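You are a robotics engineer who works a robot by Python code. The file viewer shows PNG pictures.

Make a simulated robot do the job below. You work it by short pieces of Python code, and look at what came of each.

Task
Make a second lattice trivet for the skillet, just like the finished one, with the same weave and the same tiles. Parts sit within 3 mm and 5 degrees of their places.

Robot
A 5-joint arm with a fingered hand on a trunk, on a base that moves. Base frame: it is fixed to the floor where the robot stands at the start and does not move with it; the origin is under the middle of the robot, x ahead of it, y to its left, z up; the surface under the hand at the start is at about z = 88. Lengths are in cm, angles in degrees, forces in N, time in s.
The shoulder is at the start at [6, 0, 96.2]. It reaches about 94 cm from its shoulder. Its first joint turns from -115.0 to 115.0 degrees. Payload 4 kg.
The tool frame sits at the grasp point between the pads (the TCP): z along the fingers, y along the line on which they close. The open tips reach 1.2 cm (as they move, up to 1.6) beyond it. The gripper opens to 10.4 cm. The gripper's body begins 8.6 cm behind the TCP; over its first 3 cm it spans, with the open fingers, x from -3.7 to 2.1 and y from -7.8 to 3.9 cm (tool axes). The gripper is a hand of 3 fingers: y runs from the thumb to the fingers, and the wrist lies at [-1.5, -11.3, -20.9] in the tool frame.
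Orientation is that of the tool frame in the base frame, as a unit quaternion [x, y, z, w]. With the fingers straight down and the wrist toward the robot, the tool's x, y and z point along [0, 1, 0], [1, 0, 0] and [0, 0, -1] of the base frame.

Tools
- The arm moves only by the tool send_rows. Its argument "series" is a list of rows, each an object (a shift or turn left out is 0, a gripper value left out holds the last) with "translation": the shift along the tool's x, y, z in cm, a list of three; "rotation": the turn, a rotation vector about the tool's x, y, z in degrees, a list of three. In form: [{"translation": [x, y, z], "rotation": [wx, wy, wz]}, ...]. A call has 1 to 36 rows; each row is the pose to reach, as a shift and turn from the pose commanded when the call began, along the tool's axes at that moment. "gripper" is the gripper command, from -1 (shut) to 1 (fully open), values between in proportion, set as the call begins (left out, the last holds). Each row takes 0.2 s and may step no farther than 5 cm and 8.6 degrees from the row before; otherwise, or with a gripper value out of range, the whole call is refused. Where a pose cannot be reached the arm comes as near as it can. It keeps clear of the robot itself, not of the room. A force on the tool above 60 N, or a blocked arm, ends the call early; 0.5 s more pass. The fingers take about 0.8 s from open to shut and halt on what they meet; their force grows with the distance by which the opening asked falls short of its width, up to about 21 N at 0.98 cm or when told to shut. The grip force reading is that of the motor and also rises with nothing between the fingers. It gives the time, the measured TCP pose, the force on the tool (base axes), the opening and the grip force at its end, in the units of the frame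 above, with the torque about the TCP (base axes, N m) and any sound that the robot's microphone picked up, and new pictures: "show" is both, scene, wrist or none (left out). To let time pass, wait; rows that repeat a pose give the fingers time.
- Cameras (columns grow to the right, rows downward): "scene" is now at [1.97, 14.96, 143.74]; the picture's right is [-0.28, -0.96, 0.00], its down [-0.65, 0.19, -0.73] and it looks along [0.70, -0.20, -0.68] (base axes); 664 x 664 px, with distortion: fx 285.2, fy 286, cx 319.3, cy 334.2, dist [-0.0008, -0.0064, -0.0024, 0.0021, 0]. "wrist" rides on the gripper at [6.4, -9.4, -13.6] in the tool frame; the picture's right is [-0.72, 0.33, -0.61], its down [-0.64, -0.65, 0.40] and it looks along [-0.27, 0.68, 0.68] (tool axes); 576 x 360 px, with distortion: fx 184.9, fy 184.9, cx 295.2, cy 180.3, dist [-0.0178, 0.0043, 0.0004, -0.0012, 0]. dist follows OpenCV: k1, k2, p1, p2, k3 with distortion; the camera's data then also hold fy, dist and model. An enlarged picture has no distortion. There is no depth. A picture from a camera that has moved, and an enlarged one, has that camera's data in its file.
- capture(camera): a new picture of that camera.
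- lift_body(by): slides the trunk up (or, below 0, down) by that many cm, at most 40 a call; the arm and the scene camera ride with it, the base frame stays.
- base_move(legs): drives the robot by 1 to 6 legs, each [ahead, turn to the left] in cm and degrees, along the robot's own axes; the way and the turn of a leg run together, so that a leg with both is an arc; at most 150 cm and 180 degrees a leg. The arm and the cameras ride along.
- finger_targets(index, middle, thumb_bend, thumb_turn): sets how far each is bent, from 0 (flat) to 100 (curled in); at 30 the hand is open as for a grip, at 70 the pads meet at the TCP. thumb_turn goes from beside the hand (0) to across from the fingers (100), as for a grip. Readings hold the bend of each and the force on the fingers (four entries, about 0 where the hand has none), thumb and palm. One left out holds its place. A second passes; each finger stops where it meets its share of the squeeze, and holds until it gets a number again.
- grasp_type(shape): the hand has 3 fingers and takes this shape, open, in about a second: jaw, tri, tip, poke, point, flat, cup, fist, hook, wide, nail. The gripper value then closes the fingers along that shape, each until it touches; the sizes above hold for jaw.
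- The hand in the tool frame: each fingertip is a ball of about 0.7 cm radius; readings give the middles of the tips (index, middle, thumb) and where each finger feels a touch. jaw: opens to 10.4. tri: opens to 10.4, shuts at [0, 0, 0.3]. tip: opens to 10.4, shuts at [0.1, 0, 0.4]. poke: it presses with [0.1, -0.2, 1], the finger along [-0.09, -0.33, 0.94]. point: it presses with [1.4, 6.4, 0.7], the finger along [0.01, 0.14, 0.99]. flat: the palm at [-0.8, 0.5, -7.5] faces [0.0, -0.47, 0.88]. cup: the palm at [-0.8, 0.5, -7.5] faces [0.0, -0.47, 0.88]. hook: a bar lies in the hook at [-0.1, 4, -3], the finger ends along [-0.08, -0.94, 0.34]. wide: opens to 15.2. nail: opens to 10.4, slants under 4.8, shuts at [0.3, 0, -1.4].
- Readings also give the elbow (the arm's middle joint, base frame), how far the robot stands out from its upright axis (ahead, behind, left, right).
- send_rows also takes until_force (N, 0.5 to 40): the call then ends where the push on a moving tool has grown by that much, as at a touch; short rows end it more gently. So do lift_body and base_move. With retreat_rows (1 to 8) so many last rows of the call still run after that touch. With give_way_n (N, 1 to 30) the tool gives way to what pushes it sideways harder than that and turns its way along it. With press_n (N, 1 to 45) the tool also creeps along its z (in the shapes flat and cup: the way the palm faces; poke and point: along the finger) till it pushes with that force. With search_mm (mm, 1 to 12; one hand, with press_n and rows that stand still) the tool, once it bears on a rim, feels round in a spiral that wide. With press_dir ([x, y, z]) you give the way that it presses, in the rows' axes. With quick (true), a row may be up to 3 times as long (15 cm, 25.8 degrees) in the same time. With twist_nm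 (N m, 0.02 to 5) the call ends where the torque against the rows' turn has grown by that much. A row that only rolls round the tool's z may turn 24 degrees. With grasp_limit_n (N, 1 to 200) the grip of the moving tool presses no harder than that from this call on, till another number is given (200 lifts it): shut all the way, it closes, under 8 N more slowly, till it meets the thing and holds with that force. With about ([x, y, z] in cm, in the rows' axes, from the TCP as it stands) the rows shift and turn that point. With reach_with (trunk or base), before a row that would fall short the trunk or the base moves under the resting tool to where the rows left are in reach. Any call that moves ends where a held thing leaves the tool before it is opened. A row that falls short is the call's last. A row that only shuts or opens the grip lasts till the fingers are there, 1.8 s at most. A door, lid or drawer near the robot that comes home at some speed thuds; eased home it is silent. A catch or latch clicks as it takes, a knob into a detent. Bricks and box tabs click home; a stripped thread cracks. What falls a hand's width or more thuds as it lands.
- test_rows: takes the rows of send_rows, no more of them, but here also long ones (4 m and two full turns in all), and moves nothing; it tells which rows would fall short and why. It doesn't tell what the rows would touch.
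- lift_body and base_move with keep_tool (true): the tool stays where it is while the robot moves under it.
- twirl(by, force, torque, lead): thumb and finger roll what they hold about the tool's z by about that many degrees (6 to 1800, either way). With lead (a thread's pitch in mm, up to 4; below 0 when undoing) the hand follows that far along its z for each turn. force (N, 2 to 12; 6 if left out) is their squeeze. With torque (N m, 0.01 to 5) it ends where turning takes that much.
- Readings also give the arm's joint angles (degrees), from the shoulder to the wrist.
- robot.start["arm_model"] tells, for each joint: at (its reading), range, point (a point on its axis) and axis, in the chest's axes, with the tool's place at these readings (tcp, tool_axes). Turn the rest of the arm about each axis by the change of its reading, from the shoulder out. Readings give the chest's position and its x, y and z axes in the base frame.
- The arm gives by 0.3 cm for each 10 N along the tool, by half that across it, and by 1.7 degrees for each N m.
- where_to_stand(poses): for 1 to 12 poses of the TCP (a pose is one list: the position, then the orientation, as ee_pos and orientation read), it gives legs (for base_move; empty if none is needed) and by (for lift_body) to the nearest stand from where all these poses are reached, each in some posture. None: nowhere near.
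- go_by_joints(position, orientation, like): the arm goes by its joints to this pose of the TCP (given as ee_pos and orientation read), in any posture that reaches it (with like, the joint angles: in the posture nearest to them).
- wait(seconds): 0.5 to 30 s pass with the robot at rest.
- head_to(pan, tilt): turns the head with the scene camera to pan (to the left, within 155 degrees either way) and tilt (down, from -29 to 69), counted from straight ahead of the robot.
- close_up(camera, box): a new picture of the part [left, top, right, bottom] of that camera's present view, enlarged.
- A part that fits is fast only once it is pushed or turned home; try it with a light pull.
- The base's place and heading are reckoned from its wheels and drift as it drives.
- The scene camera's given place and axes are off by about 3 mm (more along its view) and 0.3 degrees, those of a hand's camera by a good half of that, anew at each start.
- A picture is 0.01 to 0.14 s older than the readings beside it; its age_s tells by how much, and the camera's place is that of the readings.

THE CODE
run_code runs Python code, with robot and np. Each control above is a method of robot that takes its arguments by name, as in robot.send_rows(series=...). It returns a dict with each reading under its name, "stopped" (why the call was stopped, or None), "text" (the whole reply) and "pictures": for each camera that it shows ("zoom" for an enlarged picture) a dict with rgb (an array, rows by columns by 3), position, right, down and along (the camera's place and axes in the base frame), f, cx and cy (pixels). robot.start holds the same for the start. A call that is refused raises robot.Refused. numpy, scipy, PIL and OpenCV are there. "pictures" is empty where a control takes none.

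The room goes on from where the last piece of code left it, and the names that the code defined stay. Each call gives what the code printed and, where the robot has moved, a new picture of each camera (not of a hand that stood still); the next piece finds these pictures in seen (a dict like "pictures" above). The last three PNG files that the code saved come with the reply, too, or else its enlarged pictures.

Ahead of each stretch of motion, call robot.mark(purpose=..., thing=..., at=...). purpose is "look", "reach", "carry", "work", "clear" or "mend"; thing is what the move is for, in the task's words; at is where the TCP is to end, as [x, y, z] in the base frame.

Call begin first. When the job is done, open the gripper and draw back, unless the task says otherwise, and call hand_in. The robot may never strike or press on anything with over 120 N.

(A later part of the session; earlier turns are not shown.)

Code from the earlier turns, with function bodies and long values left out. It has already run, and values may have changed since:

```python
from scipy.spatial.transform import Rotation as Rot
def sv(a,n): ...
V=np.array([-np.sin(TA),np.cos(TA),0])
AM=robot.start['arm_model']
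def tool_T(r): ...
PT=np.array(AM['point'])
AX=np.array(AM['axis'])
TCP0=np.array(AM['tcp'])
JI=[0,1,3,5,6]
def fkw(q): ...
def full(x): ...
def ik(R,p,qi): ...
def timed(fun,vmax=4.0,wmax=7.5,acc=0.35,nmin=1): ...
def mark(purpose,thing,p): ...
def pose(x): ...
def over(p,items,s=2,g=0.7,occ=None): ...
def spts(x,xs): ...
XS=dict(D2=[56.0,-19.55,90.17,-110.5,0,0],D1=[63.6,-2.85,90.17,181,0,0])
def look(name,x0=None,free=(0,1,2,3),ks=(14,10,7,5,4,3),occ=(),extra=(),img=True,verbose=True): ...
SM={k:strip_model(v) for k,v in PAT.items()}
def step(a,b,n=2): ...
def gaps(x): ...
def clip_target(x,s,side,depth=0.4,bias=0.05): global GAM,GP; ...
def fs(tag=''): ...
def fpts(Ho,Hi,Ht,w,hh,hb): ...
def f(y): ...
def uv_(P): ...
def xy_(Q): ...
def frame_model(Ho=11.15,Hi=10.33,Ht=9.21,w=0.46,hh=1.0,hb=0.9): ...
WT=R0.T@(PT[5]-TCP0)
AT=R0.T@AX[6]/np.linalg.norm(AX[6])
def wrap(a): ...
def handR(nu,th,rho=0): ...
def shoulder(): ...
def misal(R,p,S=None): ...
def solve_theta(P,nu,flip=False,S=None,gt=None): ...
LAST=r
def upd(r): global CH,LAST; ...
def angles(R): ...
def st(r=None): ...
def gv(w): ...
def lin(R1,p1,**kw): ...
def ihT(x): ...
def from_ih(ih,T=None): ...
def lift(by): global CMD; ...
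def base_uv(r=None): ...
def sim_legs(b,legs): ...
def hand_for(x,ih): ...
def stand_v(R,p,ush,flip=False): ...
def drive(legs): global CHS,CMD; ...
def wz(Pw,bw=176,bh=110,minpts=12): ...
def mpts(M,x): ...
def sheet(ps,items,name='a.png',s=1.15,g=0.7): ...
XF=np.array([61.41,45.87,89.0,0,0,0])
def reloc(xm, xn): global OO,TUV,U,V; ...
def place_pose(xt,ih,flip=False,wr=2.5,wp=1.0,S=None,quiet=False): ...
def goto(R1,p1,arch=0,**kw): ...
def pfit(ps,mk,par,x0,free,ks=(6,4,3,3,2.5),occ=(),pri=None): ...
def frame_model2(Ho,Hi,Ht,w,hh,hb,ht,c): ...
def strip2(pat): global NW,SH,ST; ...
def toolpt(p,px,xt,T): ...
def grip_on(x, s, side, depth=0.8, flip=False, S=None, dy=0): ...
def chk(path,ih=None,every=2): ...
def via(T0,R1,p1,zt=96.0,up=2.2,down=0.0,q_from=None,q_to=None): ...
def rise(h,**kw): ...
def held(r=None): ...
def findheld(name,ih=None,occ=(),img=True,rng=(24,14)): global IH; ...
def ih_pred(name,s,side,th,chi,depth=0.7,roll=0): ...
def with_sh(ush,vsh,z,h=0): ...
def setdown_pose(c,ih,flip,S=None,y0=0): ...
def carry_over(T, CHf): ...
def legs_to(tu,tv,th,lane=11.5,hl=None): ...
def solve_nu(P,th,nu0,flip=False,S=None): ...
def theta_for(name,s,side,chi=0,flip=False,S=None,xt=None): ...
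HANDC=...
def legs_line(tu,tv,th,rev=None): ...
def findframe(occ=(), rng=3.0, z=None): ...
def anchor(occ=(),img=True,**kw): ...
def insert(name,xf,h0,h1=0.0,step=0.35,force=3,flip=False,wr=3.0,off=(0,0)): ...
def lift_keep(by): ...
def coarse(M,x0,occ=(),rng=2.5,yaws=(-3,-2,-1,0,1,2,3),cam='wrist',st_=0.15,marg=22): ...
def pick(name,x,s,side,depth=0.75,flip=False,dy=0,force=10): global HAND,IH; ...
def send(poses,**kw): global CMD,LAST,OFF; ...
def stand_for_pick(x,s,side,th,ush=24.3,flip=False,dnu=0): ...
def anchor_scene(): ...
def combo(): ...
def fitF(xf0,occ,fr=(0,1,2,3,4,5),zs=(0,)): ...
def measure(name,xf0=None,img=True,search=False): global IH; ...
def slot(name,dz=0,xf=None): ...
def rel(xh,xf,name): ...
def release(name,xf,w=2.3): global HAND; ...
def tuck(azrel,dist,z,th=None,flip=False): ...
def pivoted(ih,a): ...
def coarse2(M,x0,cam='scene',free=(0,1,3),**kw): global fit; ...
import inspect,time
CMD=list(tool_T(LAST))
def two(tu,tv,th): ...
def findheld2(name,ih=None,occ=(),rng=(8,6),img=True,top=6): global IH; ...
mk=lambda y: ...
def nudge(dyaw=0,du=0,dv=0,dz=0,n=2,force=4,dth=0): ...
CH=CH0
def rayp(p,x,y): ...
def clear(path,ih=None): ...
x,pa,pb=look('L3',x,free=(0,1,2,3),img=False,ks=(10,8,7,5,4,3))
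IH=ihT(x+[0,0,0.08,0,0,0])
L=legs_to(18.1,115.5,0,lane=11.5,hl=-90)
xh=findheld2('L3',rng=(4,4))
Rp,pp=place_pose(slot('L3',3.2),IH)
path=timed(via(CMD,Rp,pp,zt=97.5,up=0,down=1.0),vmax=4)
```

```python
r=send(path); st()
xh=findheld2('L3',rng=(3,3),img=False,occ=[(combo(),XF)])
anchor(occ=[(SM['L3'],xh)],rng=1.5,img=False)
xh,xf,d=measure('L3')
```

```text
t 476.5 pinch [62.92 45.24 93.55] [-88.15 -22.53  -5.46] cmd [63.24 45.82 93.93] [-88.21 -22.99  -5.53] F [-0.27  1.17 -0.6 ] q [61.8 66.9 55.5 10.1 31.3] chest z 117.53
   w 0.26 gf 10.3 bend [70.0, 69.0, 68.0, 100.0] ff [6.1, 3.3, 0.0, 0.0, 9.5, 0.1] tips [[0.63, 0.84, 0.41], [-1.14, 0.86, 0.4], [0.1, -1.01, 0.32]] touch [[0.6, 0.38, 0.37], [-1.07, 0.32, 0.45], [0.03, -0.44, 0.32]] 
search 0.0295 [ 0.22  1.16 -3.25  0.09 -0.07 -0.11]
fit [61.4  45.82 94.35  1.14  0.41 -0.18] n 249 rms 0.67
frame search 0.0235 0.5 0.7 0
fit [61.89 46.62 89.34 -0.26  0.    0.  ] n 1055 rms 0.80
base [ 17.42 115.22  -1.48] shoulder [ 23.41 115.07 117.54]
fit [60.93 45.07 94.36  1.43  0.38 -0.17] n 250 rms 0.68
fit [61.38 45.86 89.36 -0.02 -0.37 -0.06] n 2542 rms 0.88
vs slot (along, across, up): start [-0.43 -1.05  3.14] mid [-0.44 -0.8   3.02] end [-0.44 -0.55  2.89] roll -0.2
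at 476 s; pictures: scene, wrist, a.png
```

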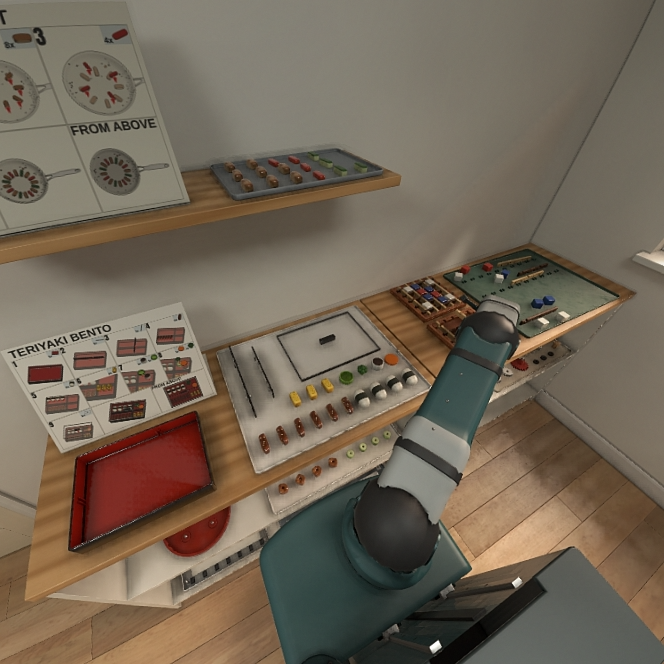

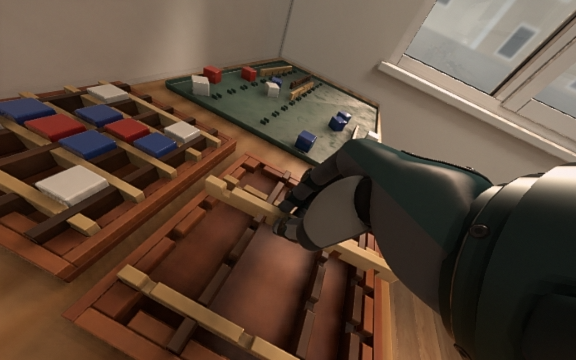

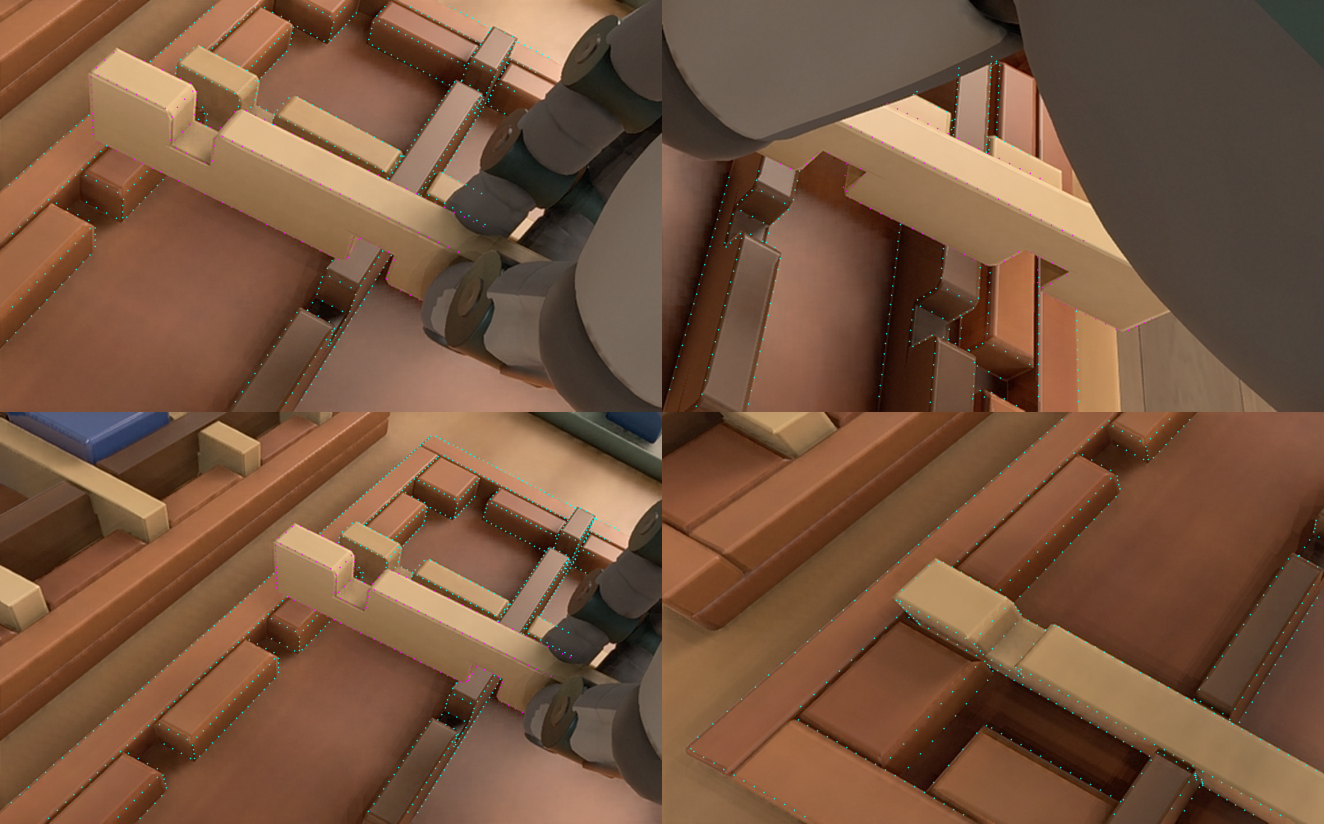

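```python
Rp,pp=place_pose(slot('L3',2.25,xf),IH)
r=send(lin(Rp,pp,vmax=0.6,wmax=1,nmin=3)); st()
xh,xf,d=measure('L3',xf)
```

```text
misfit -1.60 -> pitch, roll [-0.53  1.79]
t 477.9 pinch [62.98 45.38 92.88] [-89.41 -24.03  -3.76] cmd [63.18 45.8  93.2 ] [-89.49 -24.3   -3.64] F [ 0.32 -0.   -0.1 ] q [61.4 67.2 56.  10.3 34. ] chest z 117.53
   w 0.26 gf 10.2 bend [70.0, 69.0, 68.0, 100.0] ff [6.1, 3.4, 0.0, 0.0, 9.5, 0.1] tips [[0.63, 0.84, 0.41], [-1.14, 0.86, 0.4], [0.1, -1.01, 0.32]] touch [[0.63, 0.38, 0.38], [-1.08, 0.4, 0.39], [0.02, -0.4, 0.32]] 
fit [61.33 45.82 93.59  0.11 -1.09  1.73] n 250 rms 0.67
fit [61.35 45.87 89.4   0.03 -0.28  0.07] n 2590 rms 0.88
vs slot (along, across, up): start [ 0.02 -0.02  2.08] mid [ 0.02 -0.    2.22] end [0.02 0.01 2.36] roll 1.7
at 478 s; pictures: scene, wrist, a.png
```

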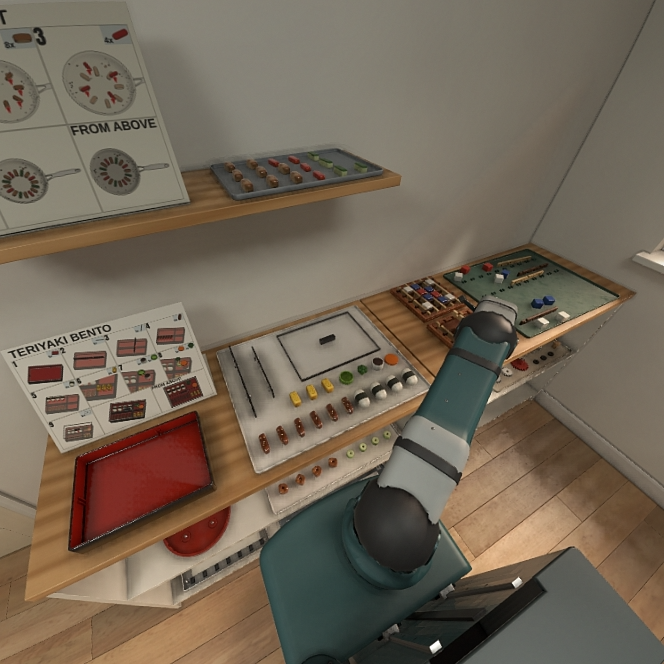

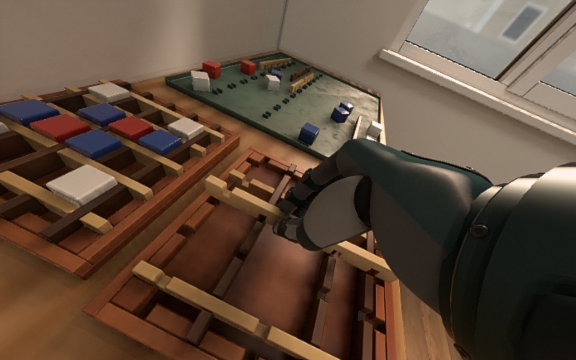

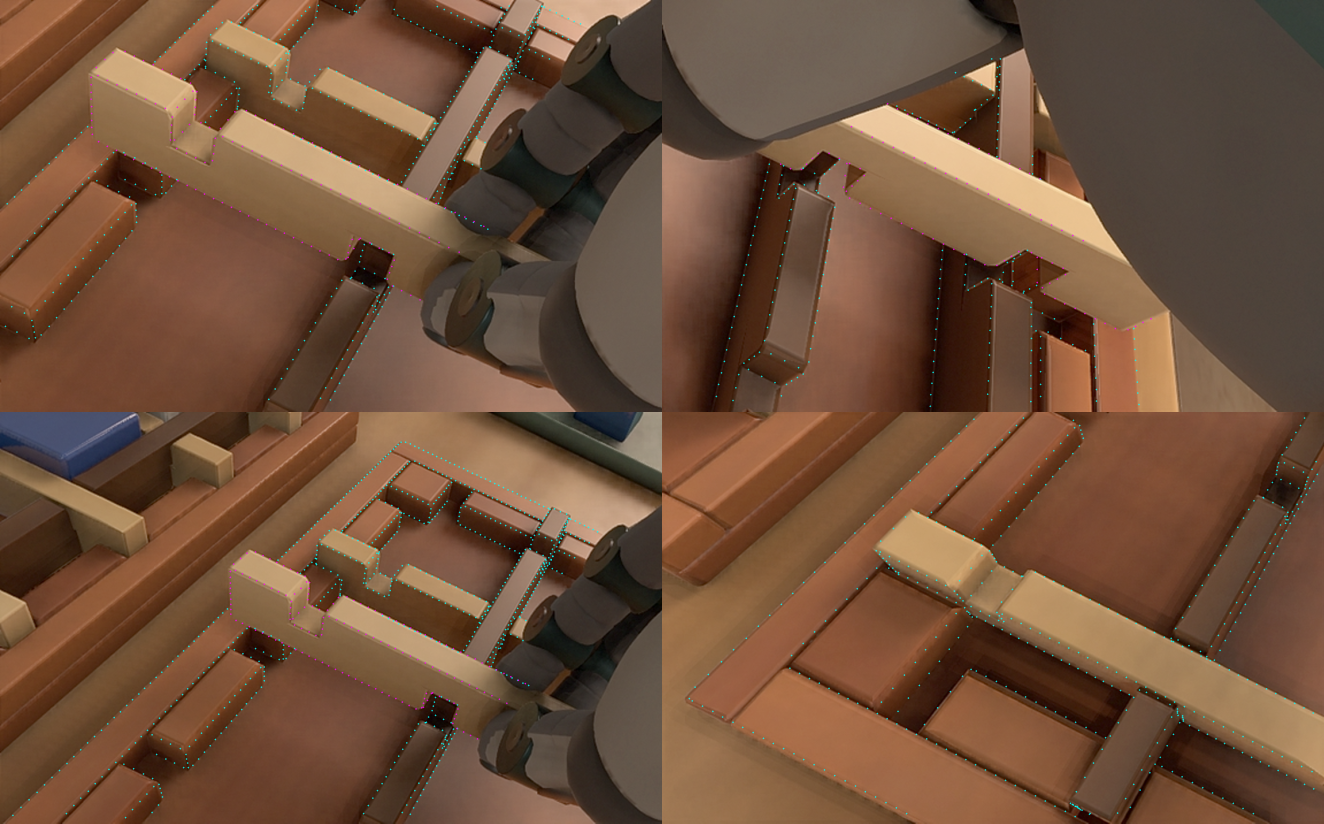

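```python
r=insert('L3',xf,1.9,0.1)
xh,xf2,d=measure('L3',xf)
```

```text
misfit -1.93 -> pitch, roll [-0.5  2.4]
t 479.7 pinch [62.93 45.22 90.83] [-89.49 -23.7   -3.09] cmd [63.18 45.79 91.07] [-89.54 -23.99  -2.9 ] F [-1.23  0.55 -0.2 ] q [61.3 70.  53.9 10.4 34.1] chest z 117.53
   w 0.22 gf 9.9 bend [70.0, 69.0, 69.0, 100.0] ff [6.0, 3.4, 0.0, 0.0, 9.6, 0.1] tips [[0.63, 0.84, 0.41], [-1.14, 0.86, 0.4], [0.1, -1.01, 0.32]] touch [[0.62, 0.35, 0.42], [-1.11, 0.33, 0.42], [0.1, -0.44, 0.31]] 
fit [61.32 45.82 91.47 -0.06 -0.76  1.88] n 194 rms 0.65
fit [61.33 45.85 89.41 -0.02 -0.07 -0.01] n 3076 rms 0.98
vs slot (along, across, up): start [ 0.01  0.03 -0.03] mid [0.   0.02 0.09] end [0.   0.02 0.21] roll 1.9
at 480 s; pictures: scene, wrist, a.png
```

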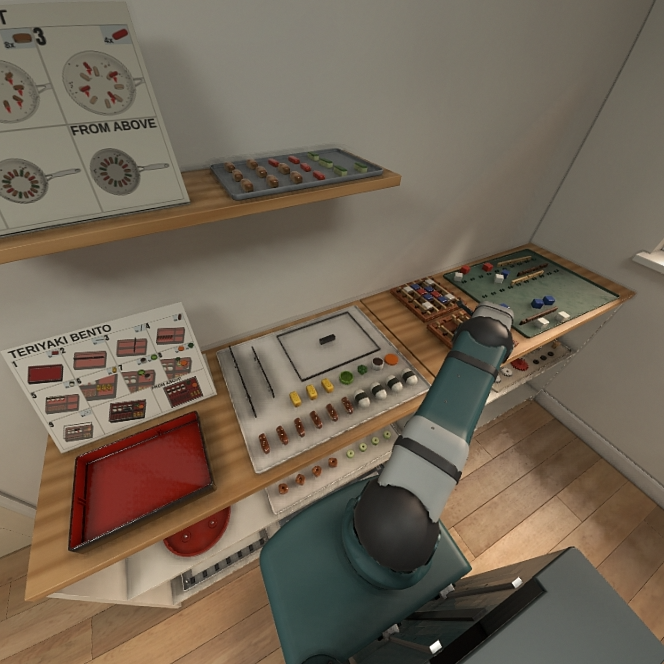

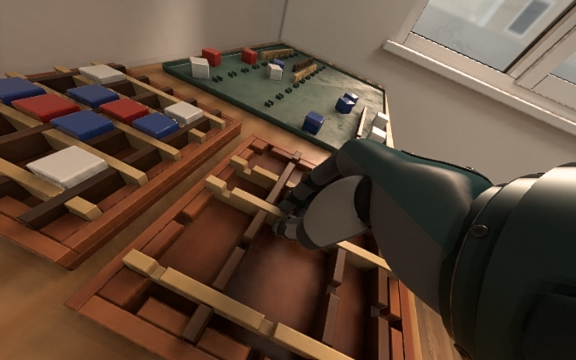

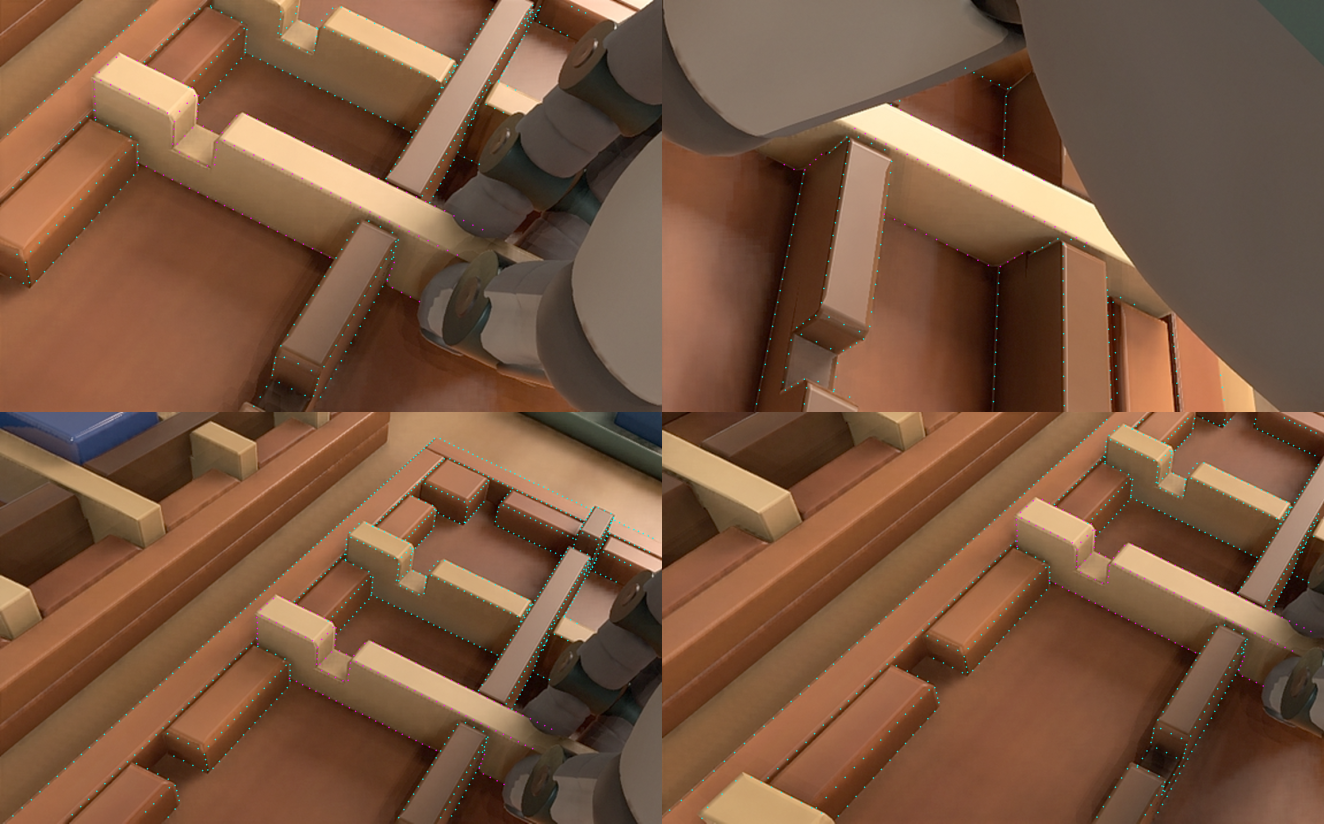

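```python
print(release('L3',xf2,w=1.9))
```

```text
t 481.3 pinch [62.97 45.38 90.9 ] [-89.51 -23.72  -3.2 ] cmd [63.18 45.79 91.07] [-89.54 -23.99  -2.9 ] F [-0.29  1.36  0.14] q [61.3 69.7 54.3 10.2 34.1] chest z 117.53
   w 1.74 gf 0.1 bend [62.0, 64.0, 64.0, 100.0] ff [0.0, 3.2, 0.0, 0.0, 0.1, 0.0] tips [[0.57, 1.62, 0.39], [-1.13, 1.49, 0.3], [-0.02, -1.8, 0.21]] touch [None, [-1.22, 3.82, -0.41], None] 
fit [61.36 45.71 91.25  0.12 -0.4   2.24] n 127 rms 0.65
fit [61.36 45.76 89.3   0.05  0.07  0.08] n 3019 rms 1.08
vs slot (along, across, up): start [ 0.01 -0.01 -0.11] mid [ 0.01  0.01 -0.02] end [0.01 0.02 0.06] roll 2.2
True
at 481 s; pictures: scene, wrist, a.png
```

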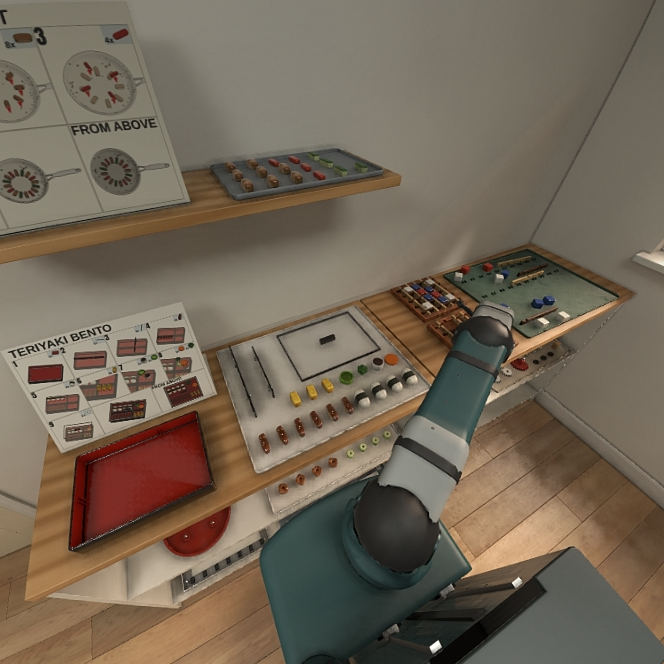

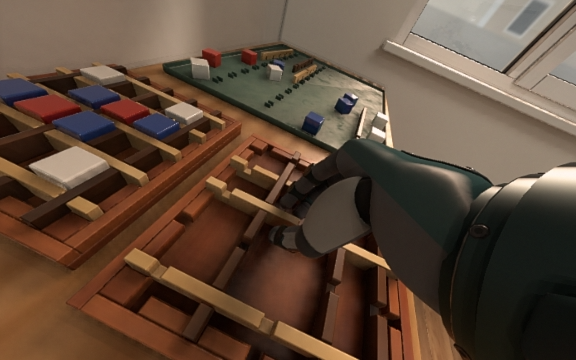

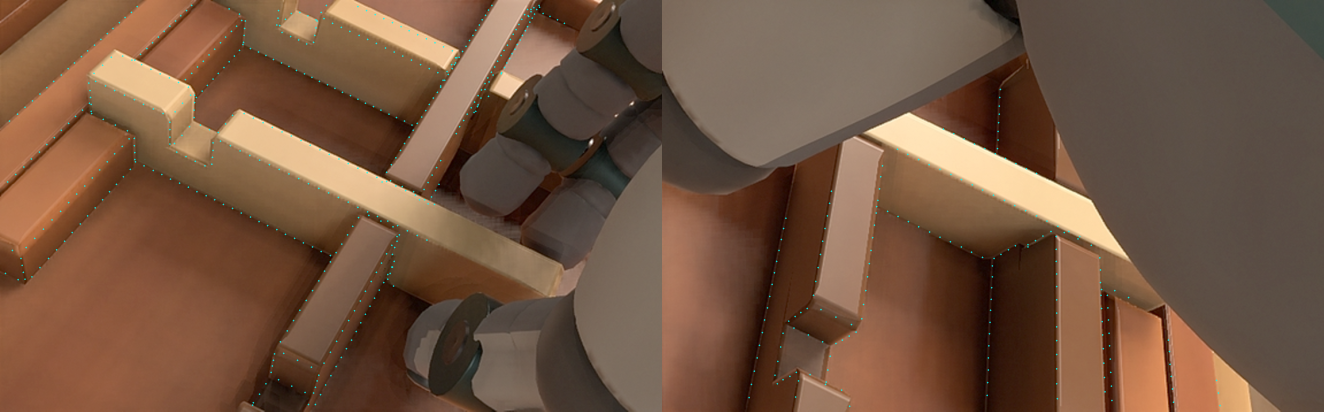

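```python
x=XS['D5']; CH0=CH
for vs in(-6,-3,0,3):
    CH=with_sh(24.2,vs,117.5)
    for s in(-2.3,-5.5):
        th,R,p=grip_on(x,s,-1,0.7); q,e=ik(R,p,full([10,60,90,0,-10])); ih=(R.T@pose(x)[0],R.T@(pose(x)[1]-p)); Rh,ph=hand_for(slot('D5'),ih); v=stand_v(Rh,ph,24.2); w=uv_(ph+Rh@WT)
        C1=CH; CH=with_sh(24.2,v,117.5); q2,e2=ik(Rh,ph,full([10,60,70,95,160])); CH=C1
        print(vs,s,'th %.1f'%th,q[JI].round(0),round(e,2),'place v %.1f d %.1f'%(v,np.hypot(w[0]-24.2,w[1]-v)),q2[JI].round(0),round(e2,2))
CH=CH0
print(uv_(spts(XS['L2'],[-10.2,10.2])).round(1)[::2], uv_(spts(XS['D5'],[-10.2,10.2])).round(1)[::2])
```

```text
-6 -2.3 th 8.1 [ 12.  42. 110. -10. -13.] 0.0 place v 57.2 d 57.5 [ 11.  54.  81.  83. 167.] 0.0
-6 -5.5 th 10.4 [ 15.  42. 109. -10. -17.] 0.0 place v 62.5 d 58.1 [ 13.  55.  79.  84. 163.] 0.0
-3 -2.3 th 10.2 [ 15.  43. 109. -10. -17.] 0.0 place v 59.2 d 58.1 [ 13.  55.  79.  84. 163.] 0.0
-3 -5.5 th 12.5 [ 18.  43. 108. -10. -20.] 0.0 place v 64.5 d 58.8 [ 16.  56.  77.  86. 160.] 0.0
0 -2.3 th 12.3 [ 18.  43. 107.  -9. -20.] 0.0 place v 61.1 d 58.8 [ 16.  56.  77.  86. 160.] 0.0
0 -5.5 th 14.7 [ 20.  44. 106.  -9. -23.] 0.0 place v 66.4 d 59.7 [ 19.  58.  74.  88. 156.] 0.0
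3 -2.3 th 14.5 [ 20.  44. 106.  -9. -23.] 0.0 place v 63.1 d 59.6 [ 18.  58.  74.  87. 157.] 0.0
3 -5.5 th 16.8 [ 23.  45. 104.  -9. -27.] 0.0 place v 68.4 d 60.6 [ 21.  60.  71.  90. 153.] 0.0
[[ 76.9 -16.5  90.1]
 [ 75.7 -16.5  90.1]
 [ 77.5   3.9  90.1]
 [ 76.3   3.9  90.1]] [[ 80.2 -25.4  90.1]
 [ 79.  -25.3  90.1]
 [ 80.8  -5.   90.1]
 [ 79.6  -4.9  90.1]]
at 481 s; pictures: none, as the robot has not moved
```

```python
R0,p0=CMD; T1=(R0,p0+0.35*V+[0,0,0.3])
Rt,pt=tuck(-14,47,98.5,th=11); 
path=[T1]+timed(via(T1,Rt,pt,zt=99,up=3.0,q_to=full([14,20,135,-20,-15])),vmax=4.5,wmax=8); chk(path,every=3)
L=legs_to(18.0,-2,0,lane=11.5,hl=90); print(L)
```

```text
IK error 0.6298053583497668 [  9.77  27.19   0.   110.26   0.    34.86 -84.08]
0 [63.1 46.3 91.7] [-90. -24.  -3.] low 90.5(1) [ 57.  87.  12.  49. -36.] e8.42 
3 [65.1 48.  97.6] [-95.  -7. -17.] low 95.9(1) [ 56.  82.  12.  54. -39.] e0.40 
6 [73.3 58.3 99. ] [-74.   0. -15.] low 97.4(1) [ 46.  70.  33.  52. -49.] e0.10 
9 [77.7 71.  99. ] [-53.   6. -12.] low 97.5(1) [ 36.  57.  56.  46. -59.] e0.07 
12 [77.6 84.4 99. ] [-33.  10.  -7.] low 97.6(1) [ 26.  45.  78.  41. -69.] e0.04 
15 [72.9 97.  99. ] [-13.  12.  -2.] low 97.8(1) [ 15.  33.  99.  37. -79.] e0.01 
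18 [ 68.8 102.7  98.8] [-2. 13.  0.] low 97.7(0) [ 10.  27. 110.  35. -84.] e0.00 
rows 19 worst ik 8.42
[[-9.4, 91.53], [-117.99, 0.0], [10.21, -90.0]]
at 481 s; pictures: none, as the robot has not moved
```

```python
print(AM.keys(), AM['tcp'], AM['tool_axes'])
import dis
used=set()
for n,f in list(globals().items()):
    if inspect.isfunction(f) and f.__globals__ is globals():
        def walk(c):
            for i in dis.get_instructions(c):
                if i.opname=='LOAD_GLOBAL': used.add(i.argval)
            for k in c.co_consts:
                if inspect.iscode(k): walk(k)
        if f.__name__!='<lambda>' or True: walk(f.__code__)
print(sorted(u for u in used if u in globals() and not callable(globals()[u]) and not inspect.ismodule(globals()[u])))
```

```text
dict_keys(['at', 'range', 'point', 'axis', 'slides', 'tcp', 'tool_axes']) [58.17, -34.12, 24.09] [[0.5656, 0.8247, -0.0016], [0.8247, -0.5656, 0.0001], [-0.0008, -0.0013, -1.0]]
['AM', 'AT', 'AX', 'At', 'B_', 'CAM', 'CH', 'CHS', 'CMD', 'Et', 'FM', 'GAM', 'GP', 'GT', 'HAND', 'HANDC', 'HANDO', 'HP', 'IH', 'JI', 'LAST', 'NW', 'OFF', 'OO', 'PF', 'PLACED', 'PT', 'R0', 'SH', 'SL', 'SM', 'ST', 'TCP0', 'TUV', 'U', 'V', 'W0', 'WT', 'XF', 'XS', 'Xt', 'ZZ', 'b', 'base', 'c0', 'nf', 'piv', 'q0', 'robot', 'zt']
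at 481 s; pictures: none, as the robot has not moved
```

```python
Rm,pm=tool_T(LAST); best=None
for cand in (np.array(AM['tool_axes']),np.array(AM['tool_axes']).T):
    u_,s_,vt=np.linalg.svd(cand); R0=u_@vt
    Rq,pq=fkw(np.array(LAST['joint angles'])); e=np.degrees(Rot.from_matrix(Rq.T@Rm).magnitude()); print(e,pq-pm)
    if best is None or e<best[0]: best=(e,R0)
u_,s_,vt=np.linalg.svd(np.array(AM['tool_axes']).T); R0=u_@vt
print(R0.T@AX[6], AT, R0.T@(PT[5]-TCP0), WT)
Ta=(CMD[0],CMD[1]+0.35*V+[0,0,0.3])
Rt,pt=tuck(-14,47,98.5,th=11)
path=[Ta]+timed(via(Ta,Rt,pt,zt=99,up=3.0,q_to=full([14,20,135,-20,-15])),vmax=4.5,wmax=8); chk(path,every=3)
```

```text
0.19240363109314687 [ 0.07 -0.05 -0.04]
0.10763239731103845 [ 0.07 -0.05 -0.04]
[-0.   0.6  0.8] [-0.   0.6  0.8] [ -1.51 -11.34 -20.93] [ -1.51 -11.34 -20.93]
0 [63.1 46.3 91.7] [-90. -24.  -3.] low 90.5(1) [61. 68. 57.  9. 35.] e0.03 
3 [64.7 48.  97.4] [-87. -23.  -3.] low 96.2(1) [59. 60. 61. 13. 33.] e0.00 
6 [71.6 58.8 99. ] [-69. -15.  -5.] low 97.8(1) [50. 51. 75. 10. 22.] e0.00 
9 [75.5 71.3 99. ] [-51.  -8.  -5.] low 97.7(1) [41. 43. 90.  5. 12.] e0.00 
12 [75.8 84.4 99. ] [-32.  -0.  -4.] low 97.8(1) [ 30.  34. 106.  -0.   0.] e0.00 
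15 [72.1 96.9 99. ] [-12.   7.  -2.] low 97.8(1) [ 20.  24. 122.  -6. -12.] e0.00 
18 [ 68.8 102.7  98.8] [-2. 11.  0.] low 97.7(0) [ 14.  19. 131.  -8. -18.] e0.00 
rows 19 worst ik 0.03
at 481 s; pictures: none, as the robot has not moved
```

```python
r=send(path); st()
if not r['stopped']:
    mark('reach','dark strip',xy_([79.8,-18,89.5]))
    drive(L); st()
```

```text
t 485.6 pinch [ 68.92 102.11  98.14] [-1.97 11.13  0.53] cmd [ 68.82 102.63  98.5 ] [-1.67 11.    0.  ] F [-0.16  0.16 -0.9 ] q [ 14.9  19.6 130.5  -8.  -18.2] chest z 117.53
   w 1.75 gf 0.2 bend [62.0, 62.0, 63.0, 100.0] ff [0.1, 0.0, 0.0, 0.1, 0.0, 0.1] tips [[0.57, 1.62, 0.39], [-1.1, 1.73, 0.44], [-0.02, -1.8, 0.21]] touch None 
drive None 499.1 [17.08, -3.18, -17.9] [17.97  1.51  0.  ] 
t 499.1 pinch [ 69.87 -10.39  98.2 ] [-0.4  10.94  0.55] cmd [69.57 -9.85 98.46] [-0.13 11.    0.  ] F [-0.03 -0.22 -0.4 ] q [ 14.9  19.6 130.4  -7.9 -18.1] chest z 117.49
   w 1.75 gf 0.0 bend [62.0, 62.0, 63.0, 100.0] ff [0.0, 0.1, 0.0, 0.0, 0.0, 0.0] tips [[0.57, 1.62, 0.39], [-1.1, 1.73, 0.44], [-0.02, -1.8, 0.21]] touch None
at 499 s; pictures: scene, wrist
```

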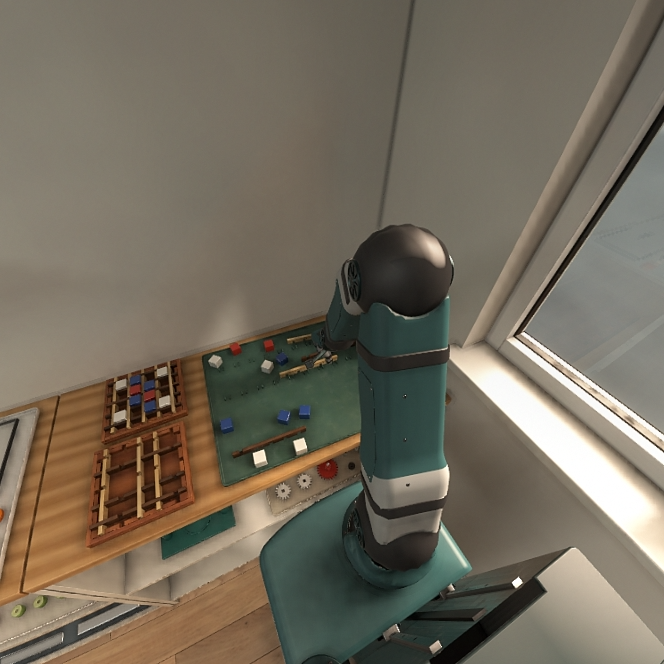

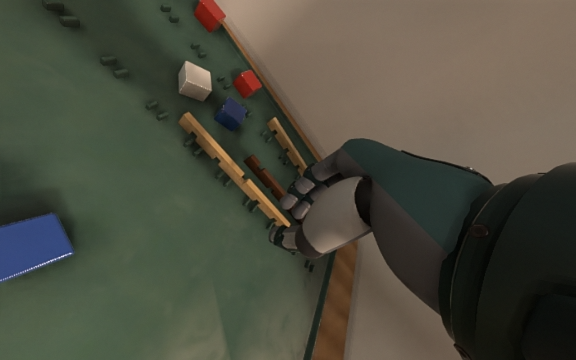

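```python
p=anchor_scene()
xl,p=coarse2(SM['L2'],XS['L2'],cam='wrist',rng=1.6,st_=0.2,marg=12,yaws=(-2,-1,0,1,2))
x,p2=coarse2(SM['D5'],XS['D5']+(xl-XS['L2']),cam='wrist',rng=0.8,st_=0.15,marg=14,yaws=(-2,-1,0,1,2),occ=[(SM['L2'],xl)])
sv(over(p,[(SM['L2'],xl),(SM['D5'],x)]),'a.png'); sv(over(p2,[(SM['L2'],xl),(SM['D5'],x)]),'b.png')
```

```text
coarse 0.0315 -0.6 -0.6 -1
fit [60.81 45.19 89.2  -0.73  0.    0.  ] n 1449 rms 0.82
base [19.13  1.65  0.73] shoulder [ 25.13   1.73 117.5 ]
coarse 0.036 0.2 0.6 0
fit [76.93 -5.69 90.13 88.41  0.    0.  ] n 317 rms 0.62
coarse 0.0336 0.1 -0.2 -1
fit [ 80.39 -14.7   90.13  88.53   0.     0.  ] n 163 rms 0.72
at 499 s; pictures: a.png, b.png
```

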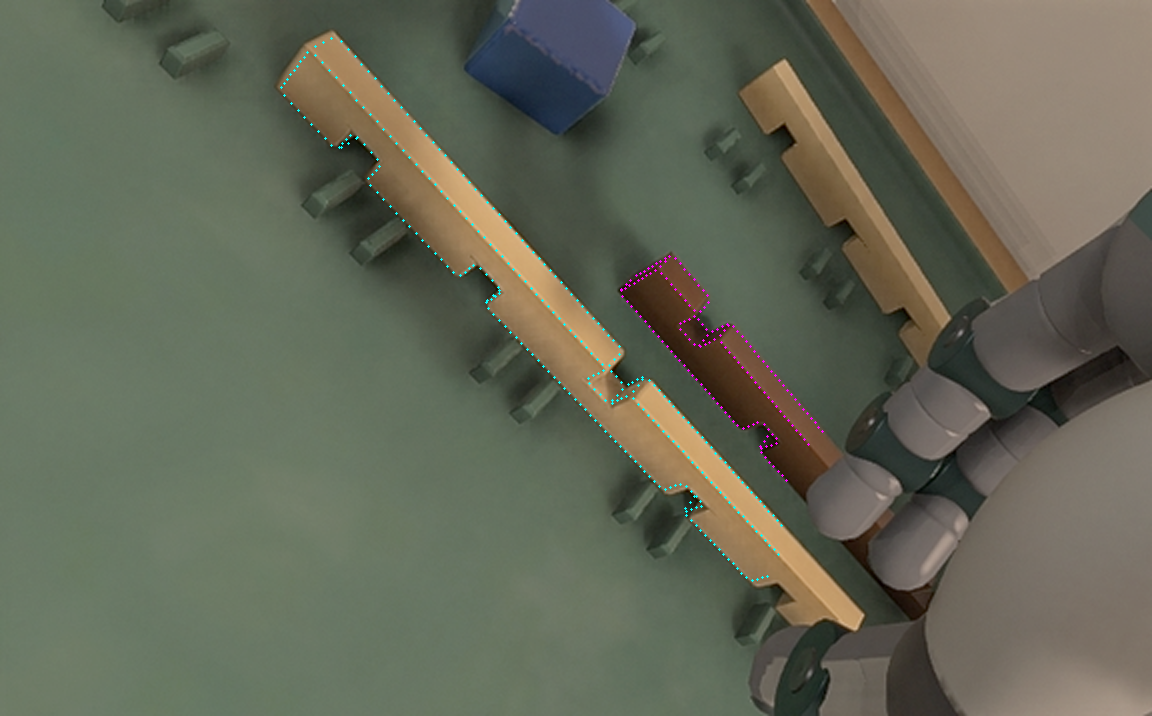

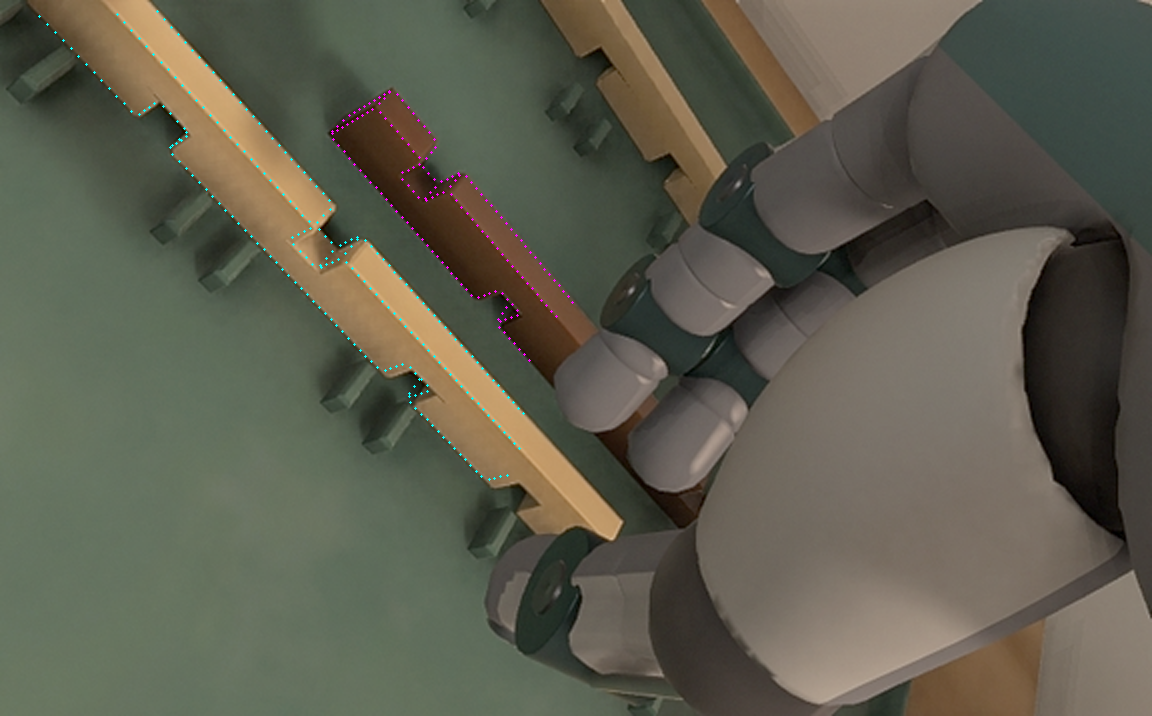

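```python
XS['D5']=x; XS['L2']=xl
th,Rg,pg=grip_on(x,-2.7,-1,0.7); print(th)
upd(robot.grasp_type(shape='tip'))
path=timed(via(CMD,Rg,pg+[0,0,3.0],zt=97.5,up=0,down=0.8),vmax=3.0); 
r=send(path,gripper=gv(2.1)); st()
xl,p=coarse(SM['L2'],xl,rng=0.9,st_=0.15,marg=8,yaws=(-1,0,1))
x,pa,pb=look('D5',XS['D5']+(xl-XS['L2'])*[1,1,1,0,0,0],free=(0,1,2,3),img=False,occ=[(SM['L2'],xl)]); sheet([pa,pb,p],[(SM['D5'],x),(SM['L2'],xl)])
```

```text
13.842745741120027
t 502.3 pinch [ 80.46 -17.9   92.02] [-1.89 13.88  0.56] cmd [ 80.32 -17.4   92.43] [-1.47 13.84  0.  ] F [-0.09 -0.35  0.4 ] q [ 20.3  40.2 107.3  -6.2 -22.5] chest z 117.49
   w 2.12 gf 0.0 bend [61.0, 93.0, 62.0, 100.0] ff [0.1, 0.0, 0.1, 0.1, 0.0, 0.0] tips [[0.11, 1.71, 0.42], [-0.89, -0.38, -4.7], [-0.06, -1.83, 0.33]] touch None 
coarse 0.039 -0.15 0.0 0
fit [76.61 -5.65 90.62 88.44  0.    0.  ] n 296 rms 0.41
fit [ 79.95 -14.52  90.72  88.59   0.     0.  ] n 275 rms 0.58
at 502 s; pictures: scene, wrist, a.png
```

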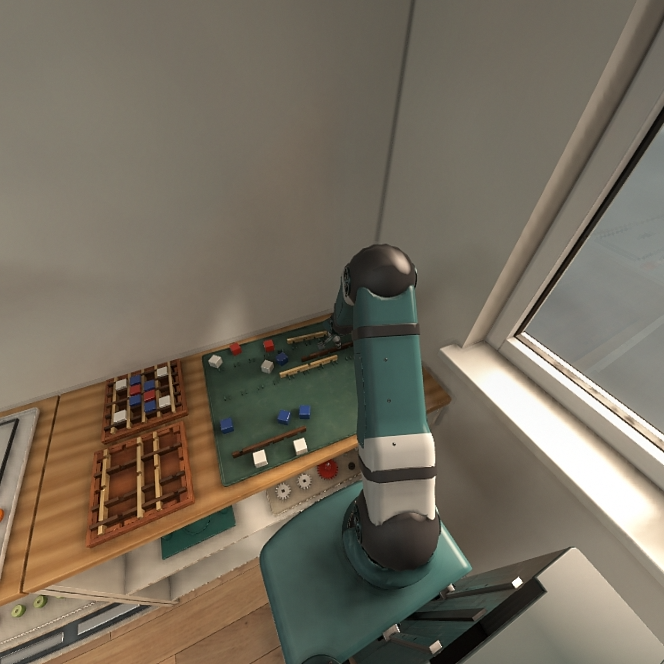

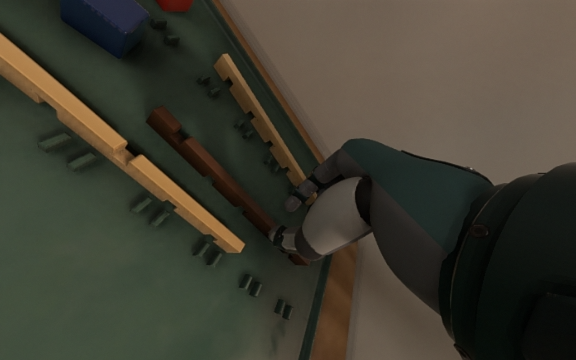

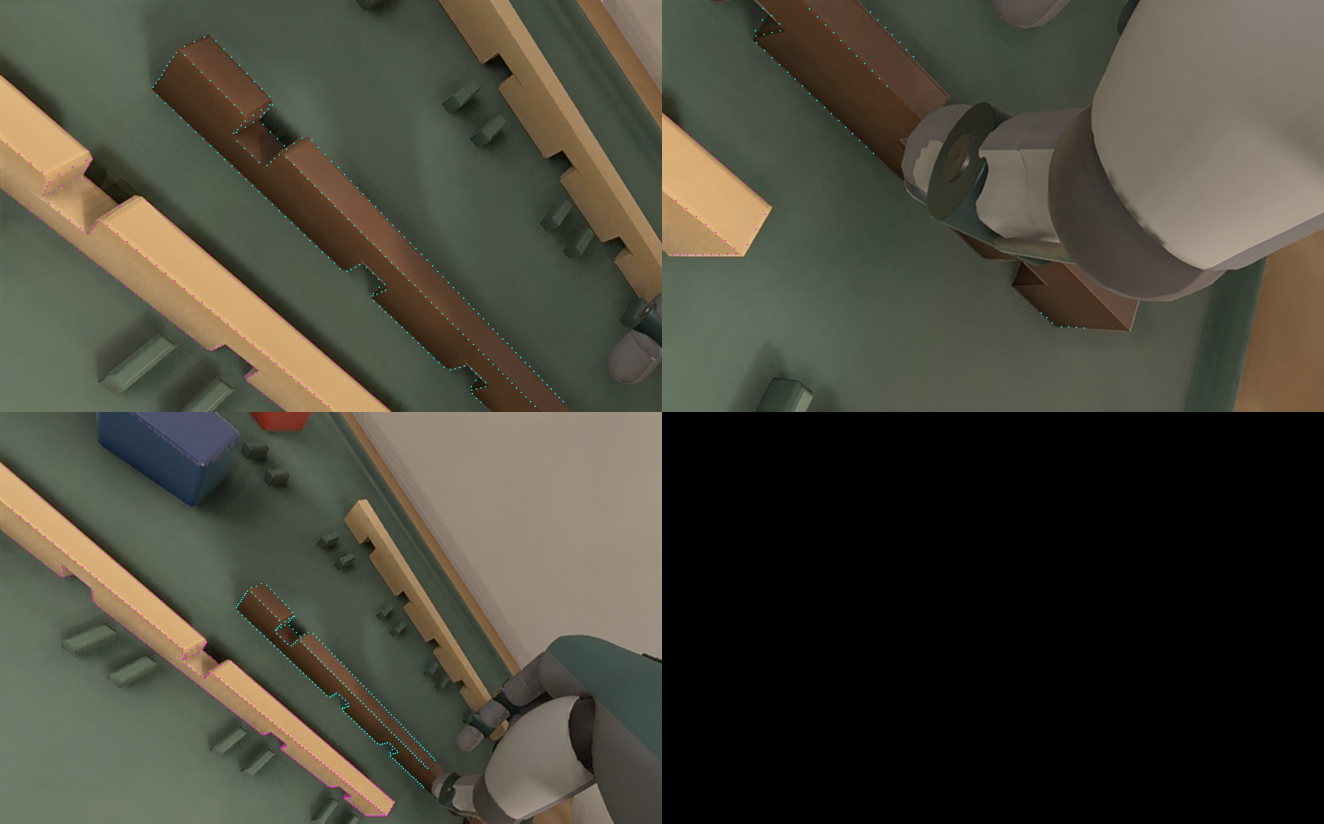

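```python
XS['D5']=x
ok=pick('D5',x,-2.7,-1,depth=0.75,force=11); print(ok)
if ok:
    mark('carry','dark strip',xy_(slot('D5')[:3]+[0,2.7,0]))
    r=rise(3.5); st()
    xh=findheld2('D5',rng=(14,10)); print(xh, held())
```

```text
theta 13.9
t 505.3 pinch [ 80.01 -17.82  89.57] [-1.87 13.85  0.4 ] cmd [ 79.88 -17.22  89.97] [-1.41 13.88  0.  ] F [ 0.09  0.03 -0.03] q [ 20.3  43.2 107.6  -9.5 -22.4] chest z 117.49
   w 0.53 gf 11.0 bend [70.0, 96.0, 66.0, 100.0] ff [9.0, 0.1, 0.1, 0.0, 9.2, 0.1] tips [[0.04, 0.64, 0.45], [-0.95, -0.47, -5.2], [-0.03, -1.04, 0.14]] touch [[0.13, 0.12, 0.35], None, [0.01, -0.61, 0.19]] 
True
t 506.5 pinch [ 80.03 -17.85  93.1 ] [-1.87 13.85  0.4 ] cmd [ 79.88 -17.22  93.47] [-1.41 13.88  0.  ] F [-1.11  0.47  0.4 ] q [ 20.3  38.3 108.5  -5.5 -22.4] chest z 117.49
   w 0.47 gf 11.0 bend [70.0, 100.0, 67.0, 100.0] ff [9.4, 0.0, 0.0, 0.1, 9.4, 0.1] tips [[0.04, 0.64, 0.45], [-0.93, -0.18, -5.97], [-0.03, -1.04, 0.14]] touch [[0.1, 0.23, 0.43], None, [-0.03, -0.63, 0.28]] 
search 0.0321 [2.56 1.22 6.32 0.08 0.23 0.05]
fit [ 79.66 -14.46  94.24  90.87   1.77   1.79] n 294 rms 0.75
[ 79.66 -14.46  94.24  90.87   1.77   1.79] True
at 506 s; pictures: scene, wrist, a.png
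```

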